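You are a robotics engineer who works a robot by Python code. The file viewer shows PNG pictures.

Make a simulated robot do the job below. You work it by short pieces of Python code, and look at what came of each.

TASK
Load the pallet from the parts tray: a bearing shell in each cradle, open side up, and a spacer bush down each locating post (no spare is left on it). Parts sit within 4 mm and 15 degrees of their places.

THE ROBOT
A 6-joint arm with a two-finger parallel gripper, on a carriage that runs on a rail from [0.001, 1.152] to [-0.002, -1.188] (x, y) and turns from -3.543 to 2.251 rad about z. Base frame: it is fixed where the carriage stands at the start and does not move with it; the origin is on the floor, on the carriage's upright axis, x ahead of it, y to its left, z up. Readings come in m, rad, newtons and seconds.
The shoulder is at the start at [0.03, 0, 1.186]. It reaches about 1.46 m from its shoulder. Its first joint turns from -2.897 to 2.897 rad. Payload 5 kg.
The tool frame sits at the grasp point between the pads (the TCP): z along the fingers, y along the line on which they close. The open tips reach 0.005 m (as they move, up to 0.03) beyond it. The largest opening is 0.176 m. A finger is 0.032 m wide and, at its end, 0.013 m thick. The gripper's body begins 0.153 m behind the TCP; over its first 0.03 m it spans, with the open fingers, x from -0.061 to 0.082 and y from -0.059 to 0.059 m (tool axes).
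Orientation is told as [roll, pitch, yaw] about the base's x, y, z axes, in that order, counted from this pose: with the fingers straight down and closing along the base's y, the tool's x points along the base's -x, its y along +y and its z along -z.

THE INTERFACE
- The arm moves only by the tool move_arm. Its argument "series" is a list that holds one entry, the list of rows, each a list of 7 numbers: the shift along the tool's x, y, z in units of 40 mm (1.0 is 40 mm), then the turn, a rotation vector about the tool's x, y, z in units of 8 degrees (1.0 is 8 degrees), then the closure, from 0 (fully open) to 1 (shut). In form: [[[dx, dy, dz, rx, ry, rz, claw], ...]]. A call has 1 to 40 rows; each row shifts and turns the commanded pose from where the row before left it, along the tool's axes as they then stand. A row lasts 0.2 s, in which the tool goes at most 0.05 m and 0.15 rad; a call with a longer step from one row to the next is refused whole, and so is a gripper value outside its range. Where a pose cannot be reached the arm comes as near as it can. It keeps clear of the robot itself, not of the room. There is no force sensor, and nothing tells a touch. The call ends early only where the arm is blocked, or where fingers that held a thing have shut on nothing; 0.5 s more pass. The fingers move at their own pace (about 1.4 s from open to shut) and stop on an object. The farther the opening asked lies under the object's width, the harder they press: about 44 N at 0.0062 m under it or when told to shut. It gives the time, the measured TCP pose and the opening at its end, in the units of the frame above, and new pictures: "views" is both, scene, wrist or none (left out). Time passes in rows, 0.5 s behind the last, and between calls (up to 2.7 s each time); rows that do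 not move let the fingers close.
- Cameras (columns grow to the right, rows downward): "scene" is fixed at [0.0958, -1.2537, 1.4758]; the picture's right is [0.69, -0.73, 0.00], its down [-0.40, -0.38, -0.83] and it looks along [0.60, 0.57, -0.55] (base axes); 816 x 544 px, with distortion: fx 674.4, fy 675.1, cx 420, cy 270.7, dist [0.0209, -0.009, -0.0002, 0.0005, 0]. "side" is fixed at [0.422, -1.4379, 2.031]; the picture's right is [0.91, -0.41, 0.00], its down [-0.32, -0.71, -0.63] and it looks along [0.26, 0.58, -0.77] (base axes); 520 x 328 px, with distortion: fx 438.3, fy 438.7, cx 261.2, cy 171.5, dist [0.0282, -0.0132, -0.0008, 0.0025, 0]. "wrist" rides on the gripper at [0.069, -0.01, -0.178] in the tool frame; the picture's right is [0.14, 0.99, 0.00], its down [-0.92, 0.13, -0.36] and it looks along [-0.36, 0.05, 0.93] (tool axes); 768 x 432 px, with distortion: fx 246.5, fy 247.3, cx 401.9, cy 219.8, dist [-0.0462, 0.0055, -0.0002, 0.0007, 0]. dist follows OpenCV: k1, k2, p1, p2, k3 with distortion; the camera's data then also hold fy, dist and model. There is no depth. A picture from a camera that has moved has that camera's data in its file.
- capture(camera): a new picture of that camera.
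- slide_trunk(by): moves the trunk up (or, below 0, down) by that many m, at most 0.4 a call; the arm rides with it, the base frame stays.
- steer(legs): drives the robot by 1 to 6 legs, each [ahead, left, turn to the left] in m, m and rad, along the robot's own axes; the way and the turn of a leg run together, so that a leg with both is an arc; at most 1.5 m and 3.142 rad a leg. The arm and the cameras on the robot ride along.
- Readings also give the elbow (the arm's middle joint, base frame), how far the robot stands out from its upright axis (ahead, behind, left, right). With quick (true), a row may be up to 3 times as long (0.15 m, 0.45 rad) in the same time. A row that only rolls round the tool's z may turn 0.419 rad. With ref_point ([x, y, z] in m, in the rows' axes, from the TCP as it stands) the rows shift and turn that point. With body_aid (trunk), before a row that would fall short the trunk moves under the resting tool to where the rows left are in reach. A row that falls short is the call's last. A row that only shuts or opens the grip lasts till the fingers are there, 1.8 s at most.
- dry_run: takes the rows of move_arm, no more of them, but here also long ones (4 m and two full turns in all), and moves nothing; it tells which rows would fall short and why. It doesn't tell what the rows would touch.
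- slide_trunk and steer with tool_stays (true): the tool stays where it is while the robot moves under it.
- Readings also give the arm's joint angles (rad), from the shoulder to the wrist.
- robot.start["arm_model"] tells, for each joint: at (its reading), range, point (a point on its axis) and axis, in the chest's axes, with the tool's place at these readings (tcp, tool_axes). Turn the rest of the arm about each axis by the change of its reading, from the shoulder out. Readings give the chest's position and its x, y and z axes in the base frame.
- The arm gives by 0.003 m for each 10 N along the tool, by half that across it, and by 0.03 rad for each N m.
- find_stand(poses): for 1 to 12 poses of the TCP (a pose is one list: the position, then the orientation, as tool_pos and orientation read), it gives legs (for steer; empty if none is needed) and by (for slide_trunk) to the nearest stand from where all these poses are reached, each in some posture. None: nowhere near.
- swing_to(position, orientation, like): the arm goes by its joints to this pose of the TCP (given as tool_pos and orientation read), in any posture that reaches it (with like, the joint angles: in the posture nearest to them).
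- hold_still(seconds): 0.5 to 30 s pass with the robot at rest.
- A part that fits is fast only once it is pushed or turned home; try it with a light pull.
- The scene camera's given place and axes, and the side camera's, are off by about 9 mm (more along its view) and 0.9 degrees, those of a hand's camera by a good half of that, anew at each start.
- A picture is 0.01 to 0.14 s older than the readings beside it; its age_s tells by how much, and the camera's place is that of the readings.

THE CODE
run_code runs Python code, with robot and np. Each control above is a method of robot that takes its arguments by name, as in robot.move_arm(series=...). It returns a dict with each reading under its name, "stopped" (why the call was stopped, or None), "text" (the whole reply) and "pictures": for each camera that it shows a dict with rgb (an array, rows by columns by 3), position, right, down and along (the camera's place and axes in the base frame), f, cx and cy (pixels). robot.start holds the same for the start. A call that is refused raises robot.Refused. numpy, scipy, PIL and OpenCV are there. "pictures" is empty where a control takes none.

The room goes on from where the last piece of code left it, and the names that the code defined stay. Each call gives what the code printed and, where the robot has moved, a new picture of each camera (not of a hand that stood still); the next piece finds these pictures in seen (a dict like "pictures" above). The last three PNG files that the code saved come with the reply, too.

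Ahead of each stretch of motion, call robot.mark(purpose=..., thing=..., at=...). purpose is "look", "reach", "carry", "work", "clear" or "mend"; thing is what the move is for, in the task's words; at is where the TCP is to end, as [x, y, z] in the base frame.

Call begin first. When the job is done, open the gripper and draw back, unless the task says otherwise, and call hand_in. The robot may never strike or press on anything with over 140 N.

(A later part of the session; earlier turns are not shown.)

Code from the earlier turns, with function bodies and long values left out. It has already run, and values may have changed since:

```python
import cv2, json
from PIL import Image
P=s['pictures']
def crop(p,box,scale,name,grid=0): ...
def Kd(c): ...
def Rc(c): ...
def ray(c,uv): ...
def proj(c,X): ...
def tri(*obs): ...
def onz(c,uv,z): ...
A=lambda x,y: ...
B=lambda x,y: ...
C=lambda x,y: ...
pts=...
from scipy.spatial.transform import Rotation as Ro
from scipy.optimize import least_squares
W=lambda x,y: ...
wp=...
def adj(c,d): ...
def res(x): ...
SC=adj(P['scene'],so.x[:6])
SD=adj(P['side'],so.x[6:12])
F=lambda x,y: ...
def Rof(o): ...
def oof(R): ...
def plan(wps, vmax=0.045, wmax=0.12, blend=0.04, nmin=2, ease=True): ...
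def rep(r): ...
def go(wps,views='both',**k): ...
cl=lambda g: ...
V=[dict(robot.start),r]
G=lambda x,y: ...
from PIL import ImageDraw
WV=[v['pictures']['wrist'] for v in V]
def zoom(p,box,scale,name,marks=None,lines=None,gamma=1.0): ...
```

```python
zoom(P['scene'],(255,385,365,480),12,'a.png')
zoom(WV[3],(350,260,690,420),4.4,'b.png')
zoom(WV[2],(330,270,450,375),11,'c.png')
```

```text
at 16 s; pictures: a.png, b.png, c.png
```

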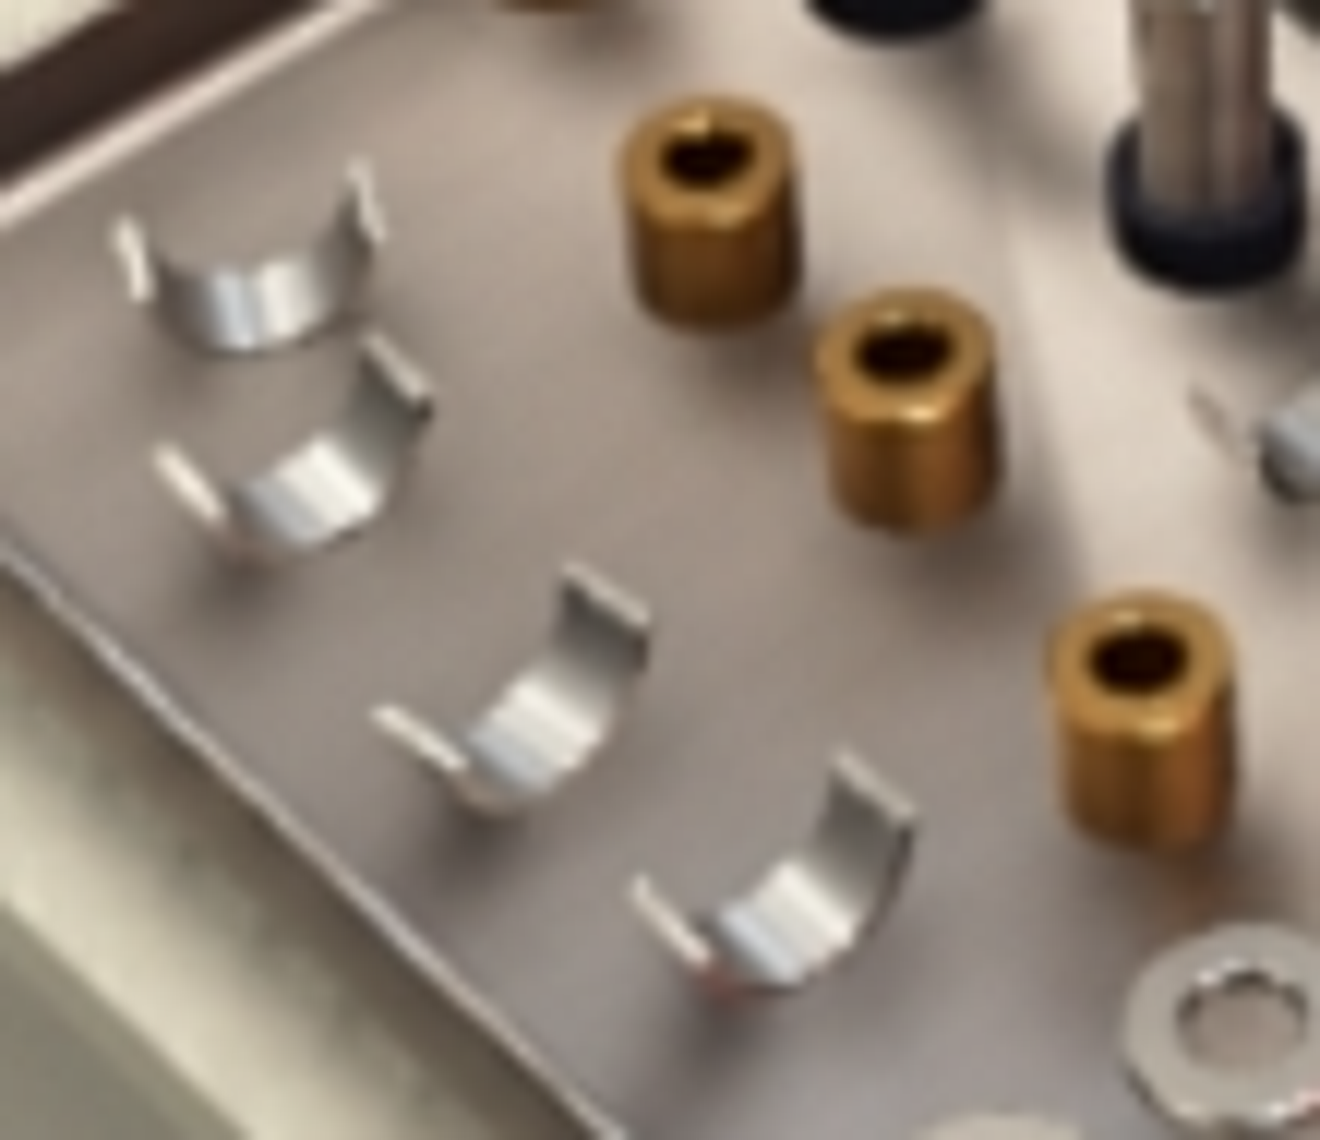

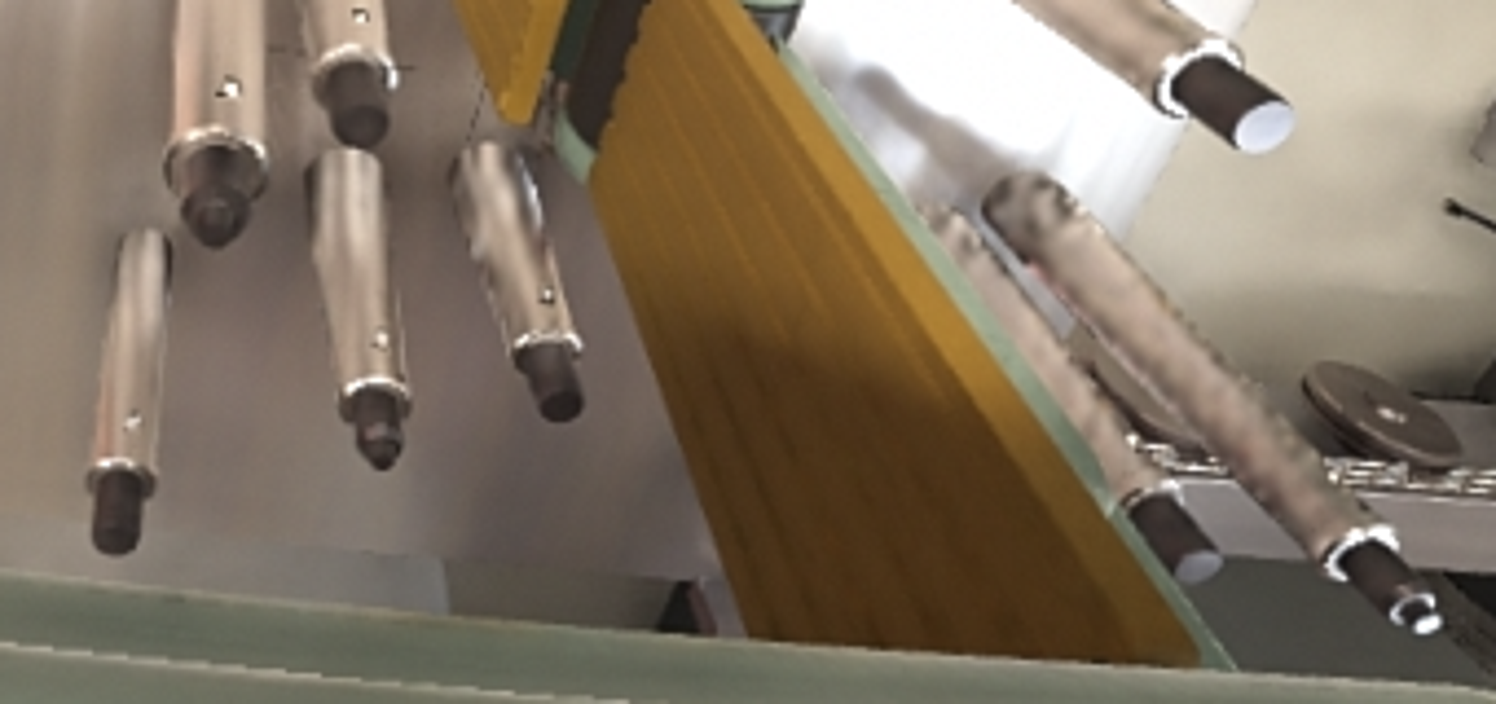

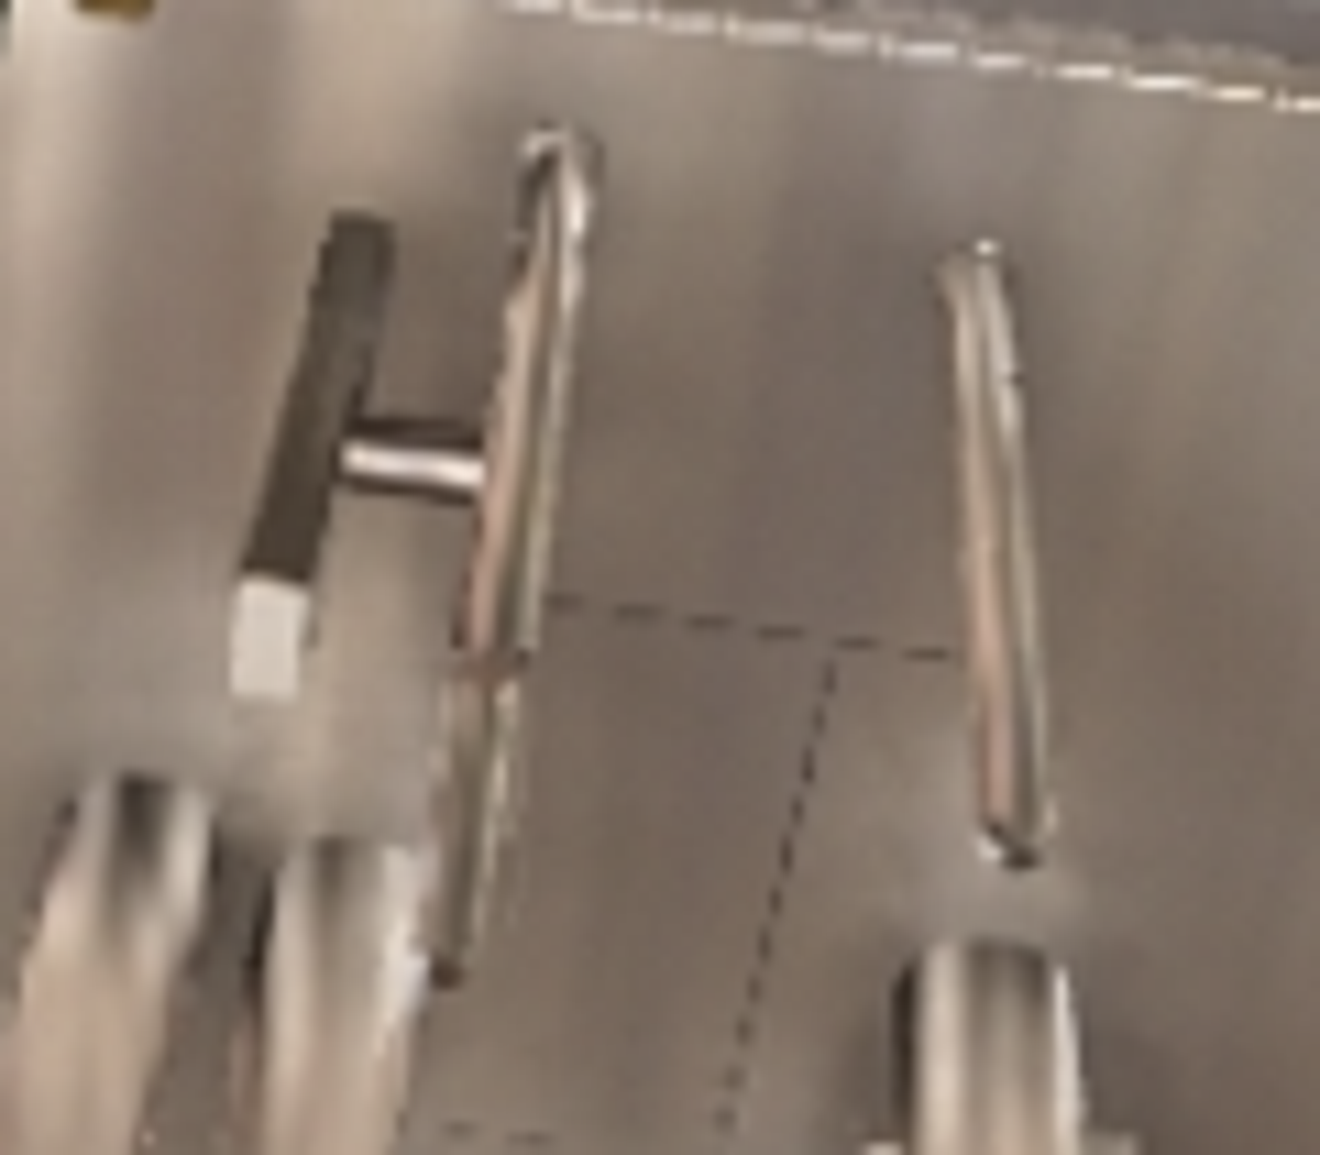

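```python
Z=lambda x0,y0,s:(lambda x,y:(x0+x/s-.5,y0+y/s-.5))
OB={}
def ob(cam,f,**kw):
    for k,v in kw.items(): OB.setdefault(k,{})[cam]=np.array(f(*v))
I=lambda x,y:(x,y)
for n,(a,b) in pts.items():
    if n in('y1','y2','y3','pc2','hatch','ring','ear'): continue
    OB[n]={'scene':np.array(a),'side':np.array(b)}
for n,v in wp.items(): OB.setdefault(n,{})[0]=np.array(v)
f=Z(345,100,7)
ob(1,f,bush1=(1009,657),bush2=(825,554),bush3=(683,518),bush4=(494,444),w1=(350,487),w2=(376,359),w3=(396,222),pin3=(458,688),y1=(1163,899),y2=(1382,231))
ob(2,f,bush1=(1012,646),bush2=(828,544),bush3=(685,508),bush4=(496,435),w1=(353,479),w2=(378,350),w3=(397,212),pin3=(461,679),y1=(1165,887),y2=(1386,216))
ob(3,Z(395,0,7),bush1=(1209,421),bush2=(1009,277),bush3=(847,223),bush4=(633,117),w1=(441,214),w2=(484,41),pin3=(599,390),pin1=(1102,499),y1=(1331,799),seam=(1079,765))
ob(3,Z(285,85,12),green=(247,401),palletcorner=(656,70),hA=(604,396),hB=(570,1014),lA=(933,437),lB=(882,925),bolt=(1128,492))
ob(3,Z(420,115,10),post1top=(1268,465),post2top=(626,213),post3top=(490,733),blk=(232,397),post1bot=(845,345),post2bot=(395,170),post3bot=(300,558))
ob(3,Z(330,165,9),dimple=(795,251))
ob(3,Z(350,260,4.4),tall3=(1264,127),tall1=(115,538),tall4=(562,404))
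ob(2,Z(330,270,11),blk=(270,637),post1top=(1020,850),post2top=(492,665),post3top=(446,972))
ob('scene',Z(415,210,12),post1top=(258,138),post2top=(620,436),post3top=(918,268),blk=(955,640),post1bot=(236,895),post2bot=(576,1170))
ob('scene',Z(505,225,8),green=(521,232),hA=(384,235),hB=(541,130),bolt=(185,801),dimple=(160,549),bolt2=(524,840))
ob('side',Z(260,165,13),green=(574,594),hA=(505,533),hB=(699,464),bolt2=(662,889),blk=(358,319))
ob('scene',Z(255,385,12),bush2=(707,158),bush3=(904,353),bush4=(1138,660))
ob('scene',A,w1=(802,576),w2=(693,650),w3=(590,730))
ob('side',C,y1=(301,428),y2=(12,524))
# tool-fixed: (view, cam, feature, sign_x, sign_y, uv); features keyed by gap
TO=[]
f=Z(290,160,11); TO+=[(1,'scene','tip60',1,1,f(268,970)),(1,'scene','tip60',-1,1,f(474,875)),(1,'scene','k1_60',1,1,f(137,588)),(1,'scene','k1_60',1,-1,f(684,884)),(1,'scene','k2_60',1,1,f(95,188)),(1,'scene','k2_60',1,-1,f(670,477))]
f=Z(495,110,11); TO+=[(3,'scene','tip60',1,1,f(212,928)),(3,'scene','tip60',-1,1,f(352,856)),(3,'scene','k1_60',1,1,f(130,585)),(3,'scene','k1_60',1,-1,f(732,813)),(3,'scene','k2_60',1,1,f(159,225)),(3,'scene','k2_60',1,-1,f(795,446))]
f=Z(330,165,9); TO+=[(3,'w','tip60',1,1,f(1036,217)),(3,'w','tip60',-1,1,f(972,525)),(3,'w','tip60',1,-1,f(393,117)),(3,'w','tip60',-1,-1,f(360,435)),(3,'w','k1_60',1,1,f(1370,381)),(3,'w','k1_60',1,-1,f(85,192))]
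f=Z(260,60,5); TO+=[(3,'w','k2_60',1,1,f(1275,906)),(3,'w','k2_60',1,-1,f(251,761))]
TF={'tip60':[.016,.0298,.02],'k1_60':[.02,.04,-.02],'k2_60':[.02,.045,-.06]}
TFgap={'tip60':0.0596}
V[2]=dict(V[2]); V[2].update(tool_pos=[0.5594,-0.6584,1.04],orientation=[0,-0.004,-0.001])
Mt=np.array([0.069,-0.0098,-0.178]); MR=Ro.from_rotvec([-0.3049,-0.2655,1.4146]).as_matrix()
MRn=Rc(dict(right=[.14,.99,0],down=[-.92,.13,-.36],along=[-.36,.05,.93])); print(Ro.from_matrix(MRn).as_rotvec())
def fproj(c,p,R,X):
    Y=(X-p)@R; x=Y[...,0]/Y[...,2]; y=Y[...,1]/Y[...,2]; k1,k2,p1,p2,_=c['dist']; r2=x*x+y*y; g=1+k1*r2+k2*r2*r2
    return np.stack([c['f']*(x*g+2*p1*x*y+p2*(r2+2*x*x))+c['cx'],c['fy']*(y*g+p1*(r2+2*y*y)+2*p2*x*y)+c['cy']],-1)
def mk(c,p,R):
    c=dict(c); c['position']=p; c['right'],c['down'],c['along']=R.T; return c
rv=lambda v:cv2.Rodrigues(np.array(v,float))[0]
lg=lambda R:Ro.from_matrix(R).as_rotvec()
PT={}; EXTRA=[]
def BA(verbose=True):
    global SC,SD,CAM,TP,MT,MRot,COV
    nm=[n for n in OB if len(OB[n])>=2]; tf=list(TF); nv=len(V)
    wv=[v['pictures']['wrist'] for v in V]; Rw=[Rc(w) for w in wv]; Rt=[Rof(v['orientation']) for v in V]; Rf={k:Rc(P[k]) for k in('scene','side')}
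    intr=lambda k:P[k] if isinstance(k,str) else wv[k]
    for n in nm:
        if n not in PT: PT[n]=tri(*[({'scene':SC,'side':SD}[k] if isinstance(k,str) else wv[k],u) for k,u in OB[n].items()])[0]
    by={}
    for i,n in enumerate(nm):
        for k,u in OB[n].items(): by.setdefault(k,[[],[]]); by[k][0].append(i); by[k][1].append(u)
    o1=18+6*nv; o2=o1+3*len(tf)
    def un(x):
        cams={k:(P[k]['position']+x[6*i:6*i+3],rv(x[6*i+3:6*i+6])@Rf[k]) for i,k in enumerate(('scene','side'))}
        mt=Mt+x[12:15]; mr=rv(x[15:18])@MR; tp=[]
        for i in range(nv):
            d=x[18+6*i:24+6*i]; p=np.array(V[i]['tool_pos'])+d[:3]; R=rv(d[3:])@Rt[i]; tp.append((p,R)); cams[i]=(p+R@mt,R@mr)
        return cams,tp,mt,mr,dict(zip(tf,x[o1:o2].reshape(-1,3))),x[o2:].reshape(-1,3)
    def res(x,lab=None):
        cams,tp,mt,mr,T,X=un(x); r=[]
        for k,(ii,uu) in by.items():
            e=(fproj(intr(k),*cams[k],X[ii])-np.array(uu)); r.append(e.ravel()/.3)
            if lab is not None: lab+=[(k,nm[i],ee) for i,ee in zip(ii,e)]
        for vi,cam,ft,sx,sy,u in TO:
            Xw=tp[vi][0]+tp[vi][1]@(T[ft]*[sx,sy,1]); k=vi if cam=='w' else cam
            e=fproj(intr(k),*cams[k],Xw)-u; r.append(e/.35)
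            if lab is not None: lab.append(((vi,cam),(ft,sx,sy),e))
        for ft,g in TFgap.items(): r.append([(T[ft][1]-g/2)/.0004])
        for i,sc in enumerate([1,1,.55]): r+=[x[6*i:6*i+3]/(.006*sc),x[6*i+3:6*i+6]/(.009*sc)]
        for i in range(nv):
            d=x[18+6*i:24+6*i]; p,R=tp[i]
            r+=[d[:3]/.0005,d[3:]/.002,(p+R@Mt-wv[i]['position'])/.001,cv2.Rodrigues(Rw[i].T@R@MR)[0].ravel()/.002]
        D=dict(zip(nm,X))
        for fn in EXTRA: r.append(np.atleast_1d(fn(D)))
        return np.concatenate(r)
    x0=np.r_[np.zeros(o1),np.ravel([TF[t] for t in tf]),np.ravel([PT[n] for n in nm])]
    so=least_squares(res,x0,x_scale=.001,max_nfev=20); so=least_squares(res,so.x,loss='soft_l1',f_scale=2,x_scale=.001,max_nfev=30)
    cams,TP,MT,MRot,T,X=un(so.x); TF.update(T); PT.update(zip(nm,X))
    CAM={k:mk(intr(k),*cams[k]) for k in cams}; SC,SD=CAM['scene'],CAM['side']
    sd=np.sqrt(np.diag(np.linalg.inv(so.jac.T@so.jac)))
    lab=[];res(so.x,lab)
    print('cost',so.cost,'n',len(so.fun)-len(so.x)); print(so.x[:18].reshape(3,6),'mount sd',sd[12:18])
    print('big',[(a,b,c.round(1)) for a,b,c in lab if np.abs(c).max()>.8])
    if verbose:
        print(so.x[18:o1].reshape(-1,6)); print(T)
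        for n,s_ in zip(nm,sd[o2:].reshape(-1,3)): print(n,PT[n],(s_*1000).round(1))
BA()
```

```text
[-0.305  -0.2655  1.4128]
cost 61.065227921052724 n 192
[[ 0.0045  0.0076 -0.0007 -0.0028 -0.0088  0.013 ]
 [ 0.0028  0.001   0.0032 -0.011   0.0074  0.0084]
 [-0.0083 -0.0024  0.0007  0.0035 -0.0039 -0.0104]] mount sd [0.0004 0.0003 0.0028 0.0017 0.0018 0.0012]
big [('scene', 'palletcorner', array([-1.3,  0.1])), (0, 'w1', array([0.1, 1. ]))]
[[ 0.0001  0.0003 -0.0002 -0.002  -0.0006 -0.0001]
 [-0.0005  0.0003  0.0001  0.0004 -0.0004 -0.0009]
 [-0.0003  0.0002 -0.0003 -0.0008  0.0007 -0.0003]
 [ 0.      0.0001  0.0001  0.0011 -0.0005  0.0005]]
{'tip60': array([0.0156, 0.0301, 0.0241]), 'k1_60': array([ 0.017 ,  0.0478, -0.0207]), 'k2_60': array([ 0.0168,  0.0491, -0.0708])}
bush1 [ 0.6227 -0.4384  0.6319] [1.  1.1 3.3]
bush2 [ 0.5977 -0.511   0.632 ] [1.  1.  3.2]
bush3 [ 0.593  -0.5619  0.632 ] [1.  1.  3.2]
bush4 [ 0.5784 -0.6297  0.6321] [1.  0.9 3.2]
w1 [ 0.6035 -0.6752  0.6114] [1.  0.9 3.2]
w2 [ 0.5588 -0.6725  0.611 ] [1.  0.9 3.2]
w3 [ 0.5149 -0.6731  0.6114] [1.  1.  3.2]
pin1 [ 0.6572 -0.4806  0.6645] [1.  1.1 3.3]
pin3 [ 0.6548 -0.6301  0.6637] [0.9 0.9 3.2]
post1top [ 0.8184 -0.5915  0.9318] [0.6 0.6 3. ]
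post1bot [ 0.8166 -0.5927  0.8072] [0.8 0.9 3.2]
post2top [ 0.8034 -0.6702  0.9241] [0.6 0.5 3. ]
post2bot [ 0.8017 -0.6713  0.8061] [0.7 0.8 3.1]
post3top [ 0.8645 -0.6712  0.925 ] [0.7 0.6 3. ]
green [ 0.812  -0.8478  0.9843] [0.5 0.6 2.9]
blk [ 0.8327 -0.7054  0.8952] [0.6 0.6 3. ]
palletcorner [ 0.7708 -0.8645  0.8045] [0.8 1.  3. ]
tall1 [ 1.1877 -0.7473  0.9501] [1.7 1.  3.3]
tall2 [ 1.0078 -0.556   0.9525] [2.  1.8 3.5]
tall3 [ 0.9408 -0.4568  0.9827] [1.1 1.4 3.3]
tall4 [ 1.1189 -0.5934  0.932 ] [1.9 1.4 3.5]
y1 [ 0.7125 -0.3421  0.6052] [1.2 1.5 3.6]
y2 [ 0.4645 -0.3465  0.6135] [1.2 4.2 7.8]
hA [ 0.8081 -0.8237  0.9751] [0.5 0.6 2.9]
hB [ 0.8557 -0.8238  0.976 ] [0.6 0.6 2.9]
bolt [ 0.8113 -0.7955  0.8323] [0.7 0.7 3. ]
dimple [ 0.9096 -0.7186  0.8039] [0.9 0.8 3.2]
bolt2 [ 0.8484 -0.8476  0.831 ] [1.7 1.2 3.4]
at 16 s; pictures: none, as the robot has not moved
```

```python
f=Z(285,85,12)
for n,u in dict(a=(495,315),b=(722,343),c=(708,478),d=(492,454),e=(470,942),f=(680,970),g=(668,1088),h=(458,1058)).items(): print('high',n,onz(CAM[3],f(*u),0.9755))
for n,u in dict(a=(118,254),b=(402,292),c=(390,550),d=(112,512)).items(): print('sensor',n,onz(CAM[3],f(*u),0.9835))
g=Z(505,225,8)
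print(tri((CAM[3],f(1008,392)),(SC,g(232,505))),tri((CAM[3],f(1000,497)),(SC,g(268,482))))
zl=tri((CAM[3],f(1008,392)),(SC,g(232,505)))[0][2]
for n,u in dict(a=(866,375),b=(1008,392),c=(1000,497),d=(860,480),e=(820,872),f=(958,888),g=(946,975),h=(812,958)).items(): print('low',n,onz(CAM[3],f(*u),zl))
# shells: ends of the two top faces
s_=Z(255,385,12)
SH={'A':[(636,882),(706,960),(838,757),(912,822)],'B':[(378,708),(463,765),(566,570),(650,622)],'C':[(160,452),(220,516),(370,342),(430,399)],'D':[(122,222),(143,298),(358,165),(378,240)]}
for k,us in SH.items():
    for z in (0.625,):
        X=np.array([onz(SC,s_(*u),z) for u in us]); a=X[:2].mean(0);b=X[2:].mean(0)
        print(k,z,X.mean(0),'dia',np.linalg.norm(b-a),'w',np.linalg.norm(X[0]-X[1]),np.linalg.norm(X[2]-X[3]),'yaw',np.degrees(np.arctan2(*(b-a)[1::-1])),np.degrees(np.arctan2(*(X[0]-X[1]+X[2]-X[3])[1::-1]))-90)
f=Z(345,100,7)
for k,u in dict(A=(562,277),B=(716,285),C=(882,331),D=(972,407)).items(): print(k,tri((CAM[2],f(*u)),(SC,np.mean([s_(*q) for q in SH[k]],0))))
f=Z(420,115,10)
for u in [(205,306),(282,320),(255,487),(182,475)]: print('blk',onz(CAM[3],f(*u),0.895))
print('peg end',tri((CAM[3],f(440,413)),(SC,Z(415,210,12)(727,797))))
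print('posts dia', np.linalg.norm(onz(CAM[3],f(590,155),.918)-onz(CAM[3],f(580,252),.918)))
print('bush od',np.linalg.norm(onz(SC,s_(1047,665),.632)-onz(SC,s_(1233,655),.632)),'id',np.linalg.norm(onz(SC,s_(1086,662),.632)-onz(SC,s_(1190,658),.632)))
```

```text
high a [ 0.8036 -0.8324  0.9755]
high b [ 0.8032 -0.8151  0.9755]
high c [ 0.813  -0.8155  0.9755]
high d [ 0.8136 -0.8321  0.9755]
high e [ 0.851  -0.8322  0.9755]
high f [ 0.8508 -0.8151  0.9755]
high g [ 0.8606 -0.8155  0.9755]
high h [ 0.8606 -0.8328  0.9755]
sensor a [ 0.8032 -0.8579  0.9835]
sensor b [ 0.803  -0.837   0.9835]
sensor c [ 0.8212 -0.8372  0.9835]
sensor d [ 0.8213 -0.8582  0.9835]
(array([ 0.8031, -0.802 ,  0.9091]), [array([-0.2,  0.1]), array([-0.2, -0. ])]) (array([ 0.8131, -0.8022,  0.9094]), [array([-0.6,  0.4]), array([-0.6,  0. ])])
low a [ 0.8034 -0.8156  0.9091]
low b [ 0.8029 -0.8017  0.9091]
low c [ 0.8126 -0.8015  0.9091]
low d [ 0.813  -0.8153  0.9091]
low e [ 0.8512 -0.8161  0.9091]
low f [ 0.8508 -0.8019  0.9091]
low g [ 0.8597 -0.8023  0.9091]
low h [ 0.86   -0.8162  0.9091]
A 0.625 [ 0.5256 -0.6157  0.625 ] dia 0.033408255831546885 w 0.017160238004510248 0.015985426540944512 yaw -3.056477574024697 -3.2626638501430563
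B 0.625 [ 0.5216 -0.5642  0.625 ] dia 0.0335946737493785 w 0.016570321194993184 0.01611185910462425 yaw 3.4850960530189203 7.483582749774001
C 0.625 [ 0.5271 -0.5061  0.625 ] dia 0.034044577068982715 w 0.016132443178464125 0.015222504540770072 yaw -5.525420806903089 -3.5397071006097605
D 0.625 [ 0.5456 -0.4695  0.625 ] dia 0.034361714268781735 w 0.016453288538914836 0.01634186377716568 yaw -25.53816698391922 -25.32642099501807
A (array([ 0.5257, -0.6159,  0.6251]), [array([ 0.1, -0.1]), array([ 0.2, -0. ])])
B (array([ 0.5206, -0.5659,  0.627 ]), [array([ 0., -0.]), array([ 0.1, -0. ])])
C (array([ 0.5262, -0.5083,  0.6271]), [array([ 0.2, -0.1]), array([ 0.3, -0. ])])
D (array([ 0.5452, -0.4719,  0.6268]), [array([ 0.3, -0.3]), array([ 0.5, -0. ])])
blk [ 0.8222 -0.7109  0.895 ]
blk [ 0.8224 -0.7009  0.895 ]
blk [ 0.8433 -0.7     0.895 ]
blk [ 0.8433 -0.7096  0.895 ]
peg end (array([ 0.8341, -0.6675,  0.8515]), [array([-0.3,  0.1]), array([-0.2, -0.1])])
posts dia 0.010723502582301002
bush od 0.025336407025946805 id 0.014172128871479178
at 16 s; pictures: none, as the robot has not moved
```

```python
def ony(c,uv,y):
    o,v=ray(c,uv);return o+v*(y-o[1])/v[1]
f=Z(285,85,12)
for u in [(745,480),(760,560),(757,650),(755,730),(750,815),(728,890)]: print(ony(CAM[3],f(*u),-0.8153))
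for u in [(545,490),(553,560),(553,622),(550,700),(540,790),(520,860)]: print(ony(CAM[3],f(*u),-0.8323))
def cradle(y0,y1,zt,r=0.0188,xc=0.832,hw=0.0286):
    L=[]
    for y in (y0,y1):
        a=np.linspace(np.pi,2*np.pi,20)
        L.append([[xc-hw,y,.83],[xc-hw,y,zt]]+[[xc+r*np.cos(t),y,zt+r*np.sin(t)] for t in a]+[[xc+hw,y,zt],[xc+hw,y,.83]])
    for x in (-hw,-r,r,hw): L.append([[xc+x,y0,zt],[xc+x,y1,zt]])
    return L
L=cradle(-.8323,-.8153,.9755)+cradle(-.8153,-.8018,.909)
zoom(WV[3],(285,85,395,185),12,'a.png',lines=[proj(CAM[3],l) for l in L],gamma=1.5)
zoom(P['side'],(280,190,325,255),18,'b.png',lines=[proj(SD,l) for l in L])
# near tray rim
f=Z(345,100,7)
for z in(0.62,0.625,0.63,0.635):
    print(z,[onz(CAM[2],f(*u),z) for u in[(400,88),(900,183)]],[onz(SC,A(*u),z) for u in[(200,480),(500,760)]])
```

```text
[ 0.8131 -0.8153  0.9626]
[ 0.8195 -0.8153  0.9543]
[ 0.8269 -0.8153  0.9528]
[ 0.8337 -0.8153  0.9512]
[ 0.8411 -0.8153  0.9507]
[ 0.8467 -0.8153  0.9578]
[ 0.8163 -0.8323  0.9594]
[ 0.8219 -0.8323  0.9559]
[ 0.8269 -0.8323  0.9549]
[ 0.8334 -0.8323  0.9546]
[ 0.8408 -0.8323  0.9564]
[ 0.8461 -0.8323  0.9616]
0.62 [array([ 0.4768, -0.6772,  0.62  ]), array([ 0.4805, -0.5121,  0.62  ])] [array([ 0.4858, -0.5071,  0.62  ]), array([ 0.4845, -0.6677,  0.62  ])]
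0.625 [array([ 0.4769, -0.6771,  0.625 ]), array([ 0.4806, -0.5134,  0.625 ])] [array([ 0.4835, -0.5114,  0.625 ]), array([ 0.4823, -0.6711,  0.625 ])]
0.63 [array([ 0.4771, -0.6771,  0.63  ]), array([ 0.4808, -0.5147,  0.63  ])] [array([ 0.4813, -0.5158,  0.63  ]), array([ 0.48  , -0.6745,  0.63  ])]
0.635 [array([ 0.4773, -0.677 ,  0.635 ]), array([ 0.4809, -0.516 ,  0.635 ])] [array([ 0.479 , -0.5201,  0.635 ]), array([ 0.4778, -0.6779,  0.635 ])]
at 16 s; pictures: a.png, b.png
```

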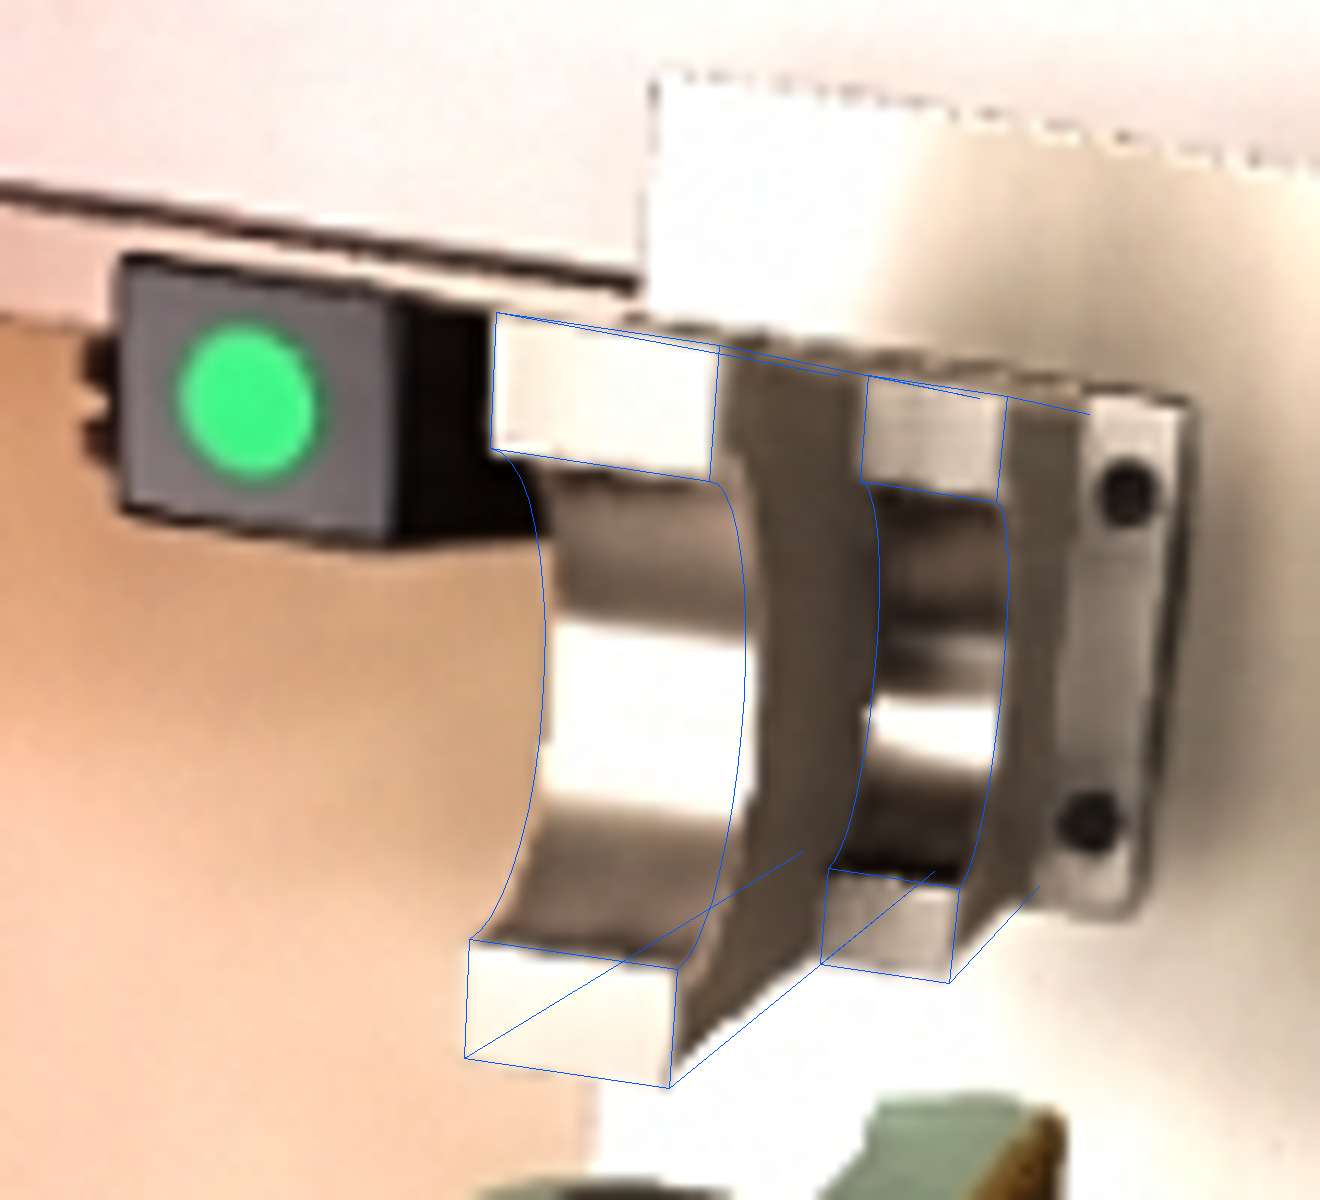

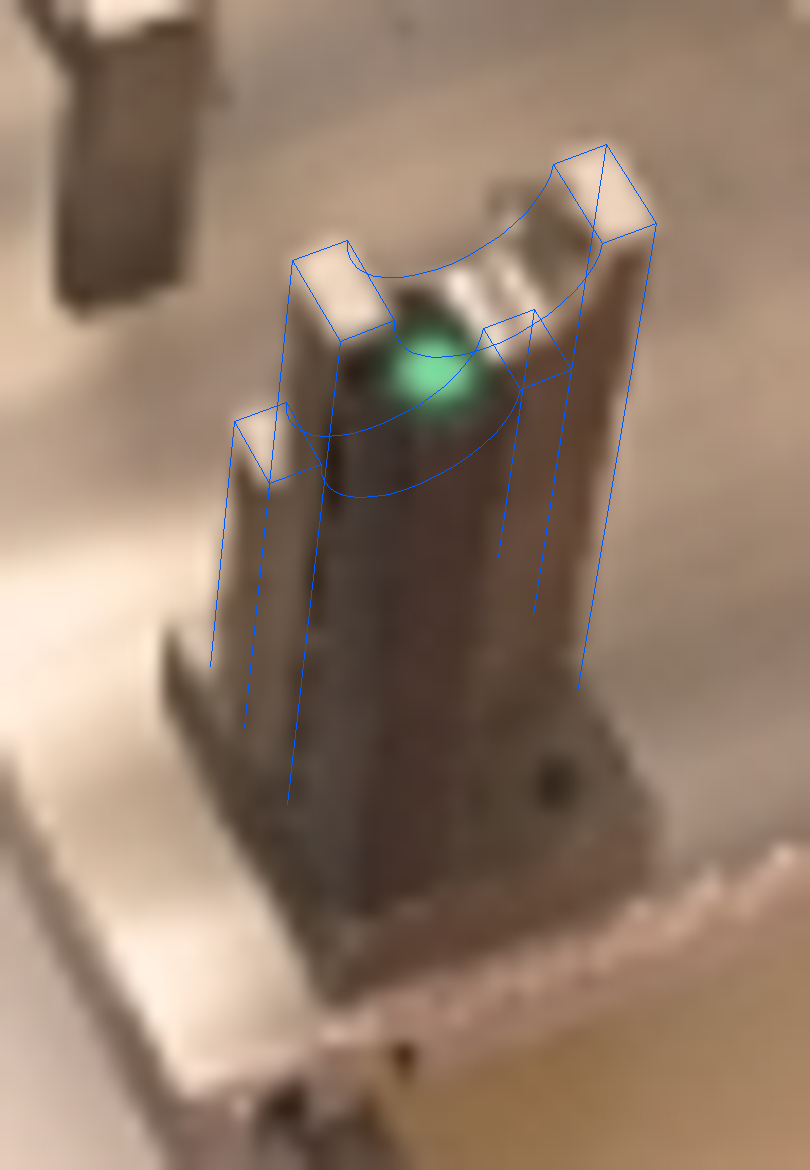

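```python
Y=lambda d:Rof([0,0,np.radians(d)])
Rg=Y(-93); pg=np.array([0.5257,-0.6159,0.695])+Rg[:,0]*0.012
wps=[([0.68,-0.70,1.02],Y(-35),cl(0.055)),([pg[0]+.01,pg[1]-.005,0.80],Rg,cl(0.048)),(pg,Rg,cl(0.048))]
print(robot.dry_run(series=[plan(wps,blend=.09)[0]])['text'])
robot.mark(purpose='reach',thing='bearing shell',at=[float(pg[0]),float(pg[1]),0.646])
r=go(wps,blend=.09); V.append(r)
zoom(r['pictures']['wrist'],(250,90,590,330),4.4,'a.png')
zoom(r['pictures']['scene'],(240,330,400,500),7,'b.png')
```

```text
every row is in reach
t 20.3 pos [0.5263, -0.6048, 0.694] ori [-0.002, 0.003, -1.622] gap 0.0476 stopped None | cmd [ 0.5263 -0.6039  0.695 ] [ 0.      0.     -1.6232]
at 20 s; pictures: scene, wrist, side, a.png, b.png
```

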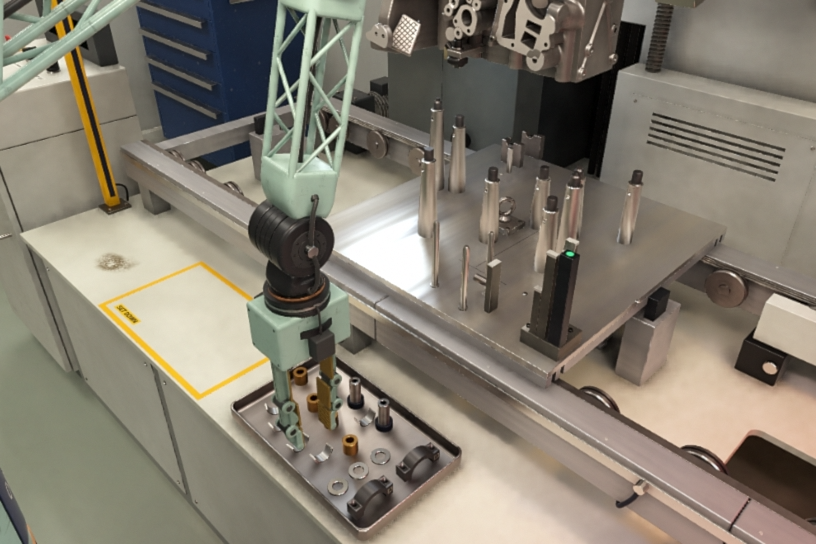

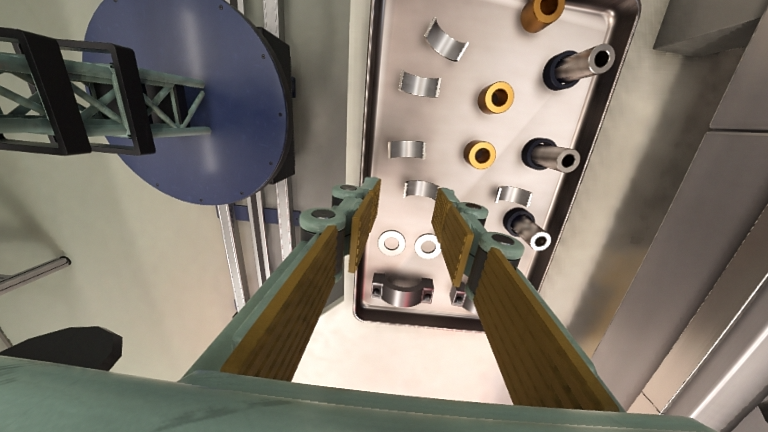

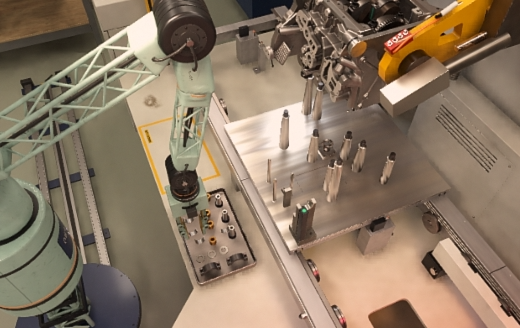

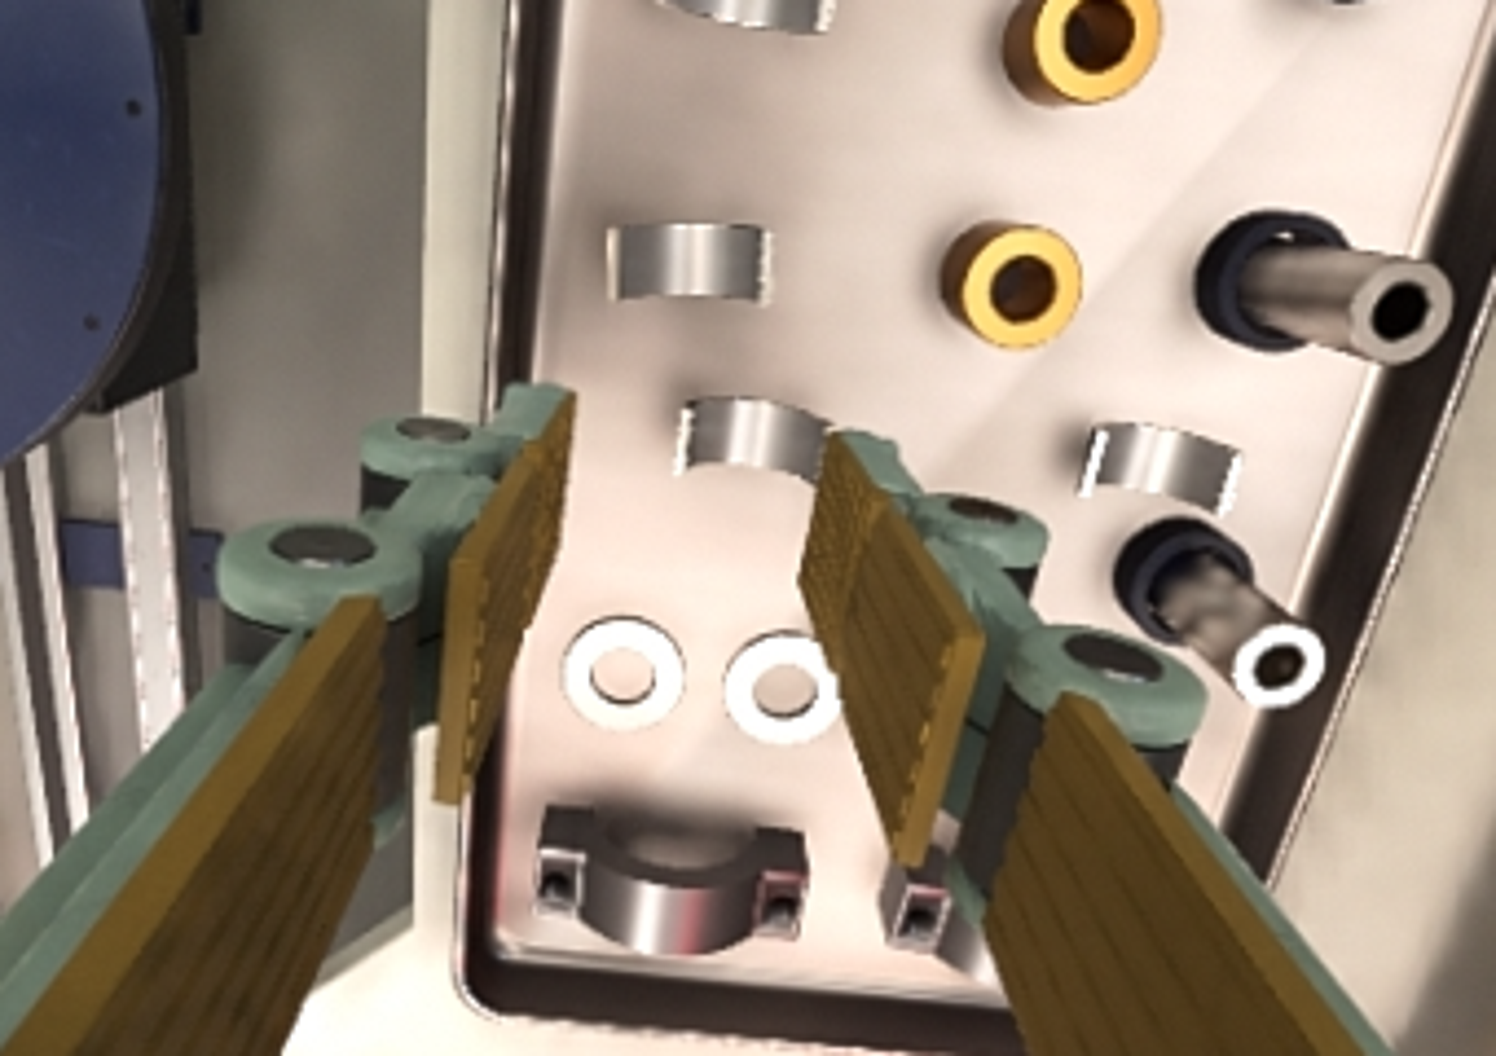

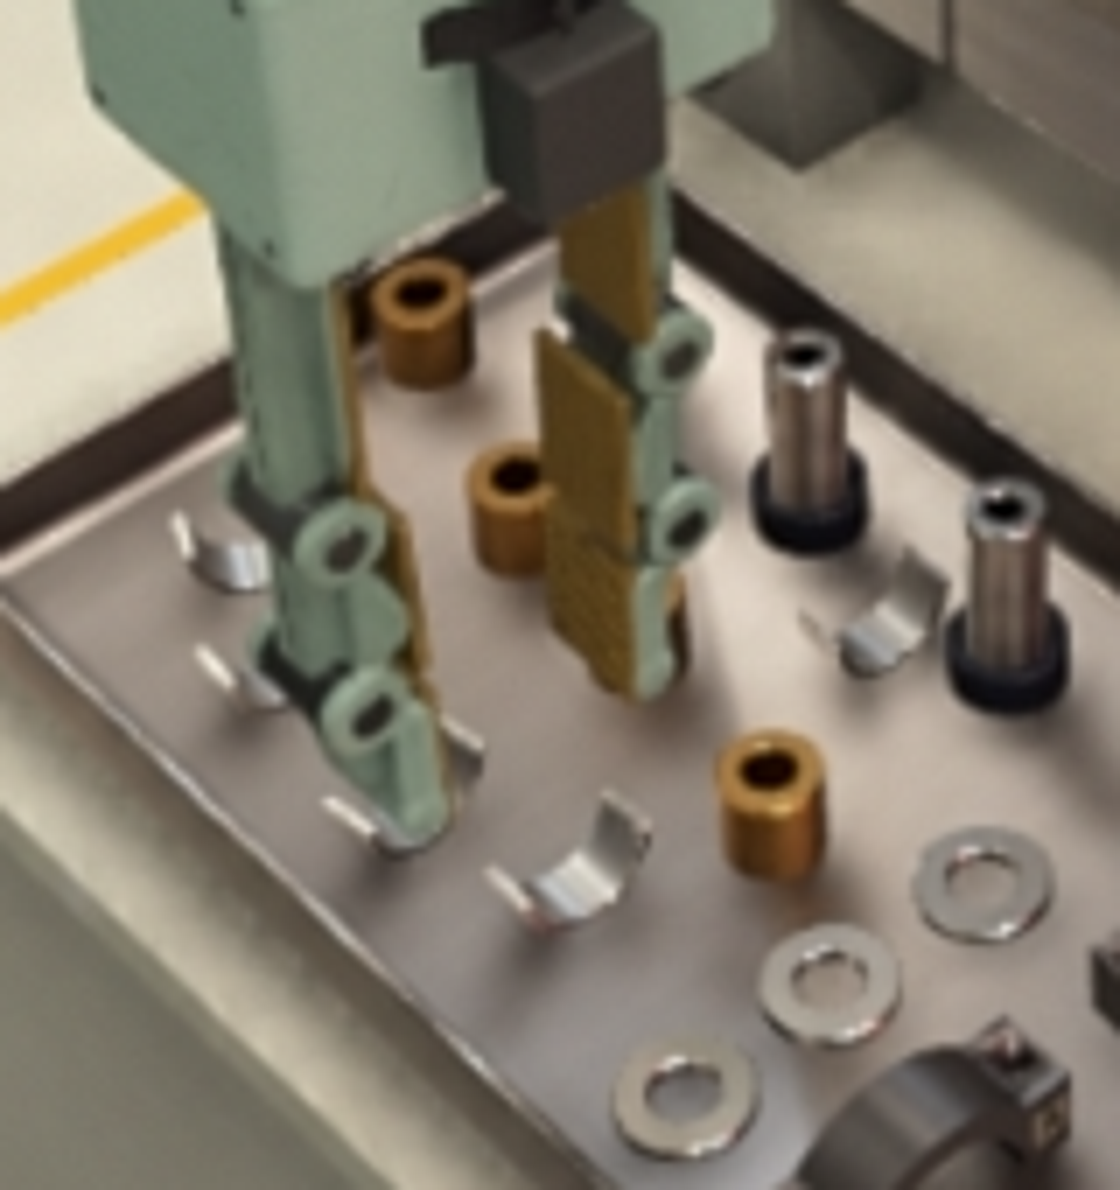

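```python
w=V[4]['pictures']['wrist']
zoom(w,(385,10,525,125),10,'a.png')
zoom(w,(360,130,510,265),9,'b.png')
zoom(w,(500,0,640,180),7,'c.png')
```

```text
at 20 s; pictures: a.png, b.png, c.png
```

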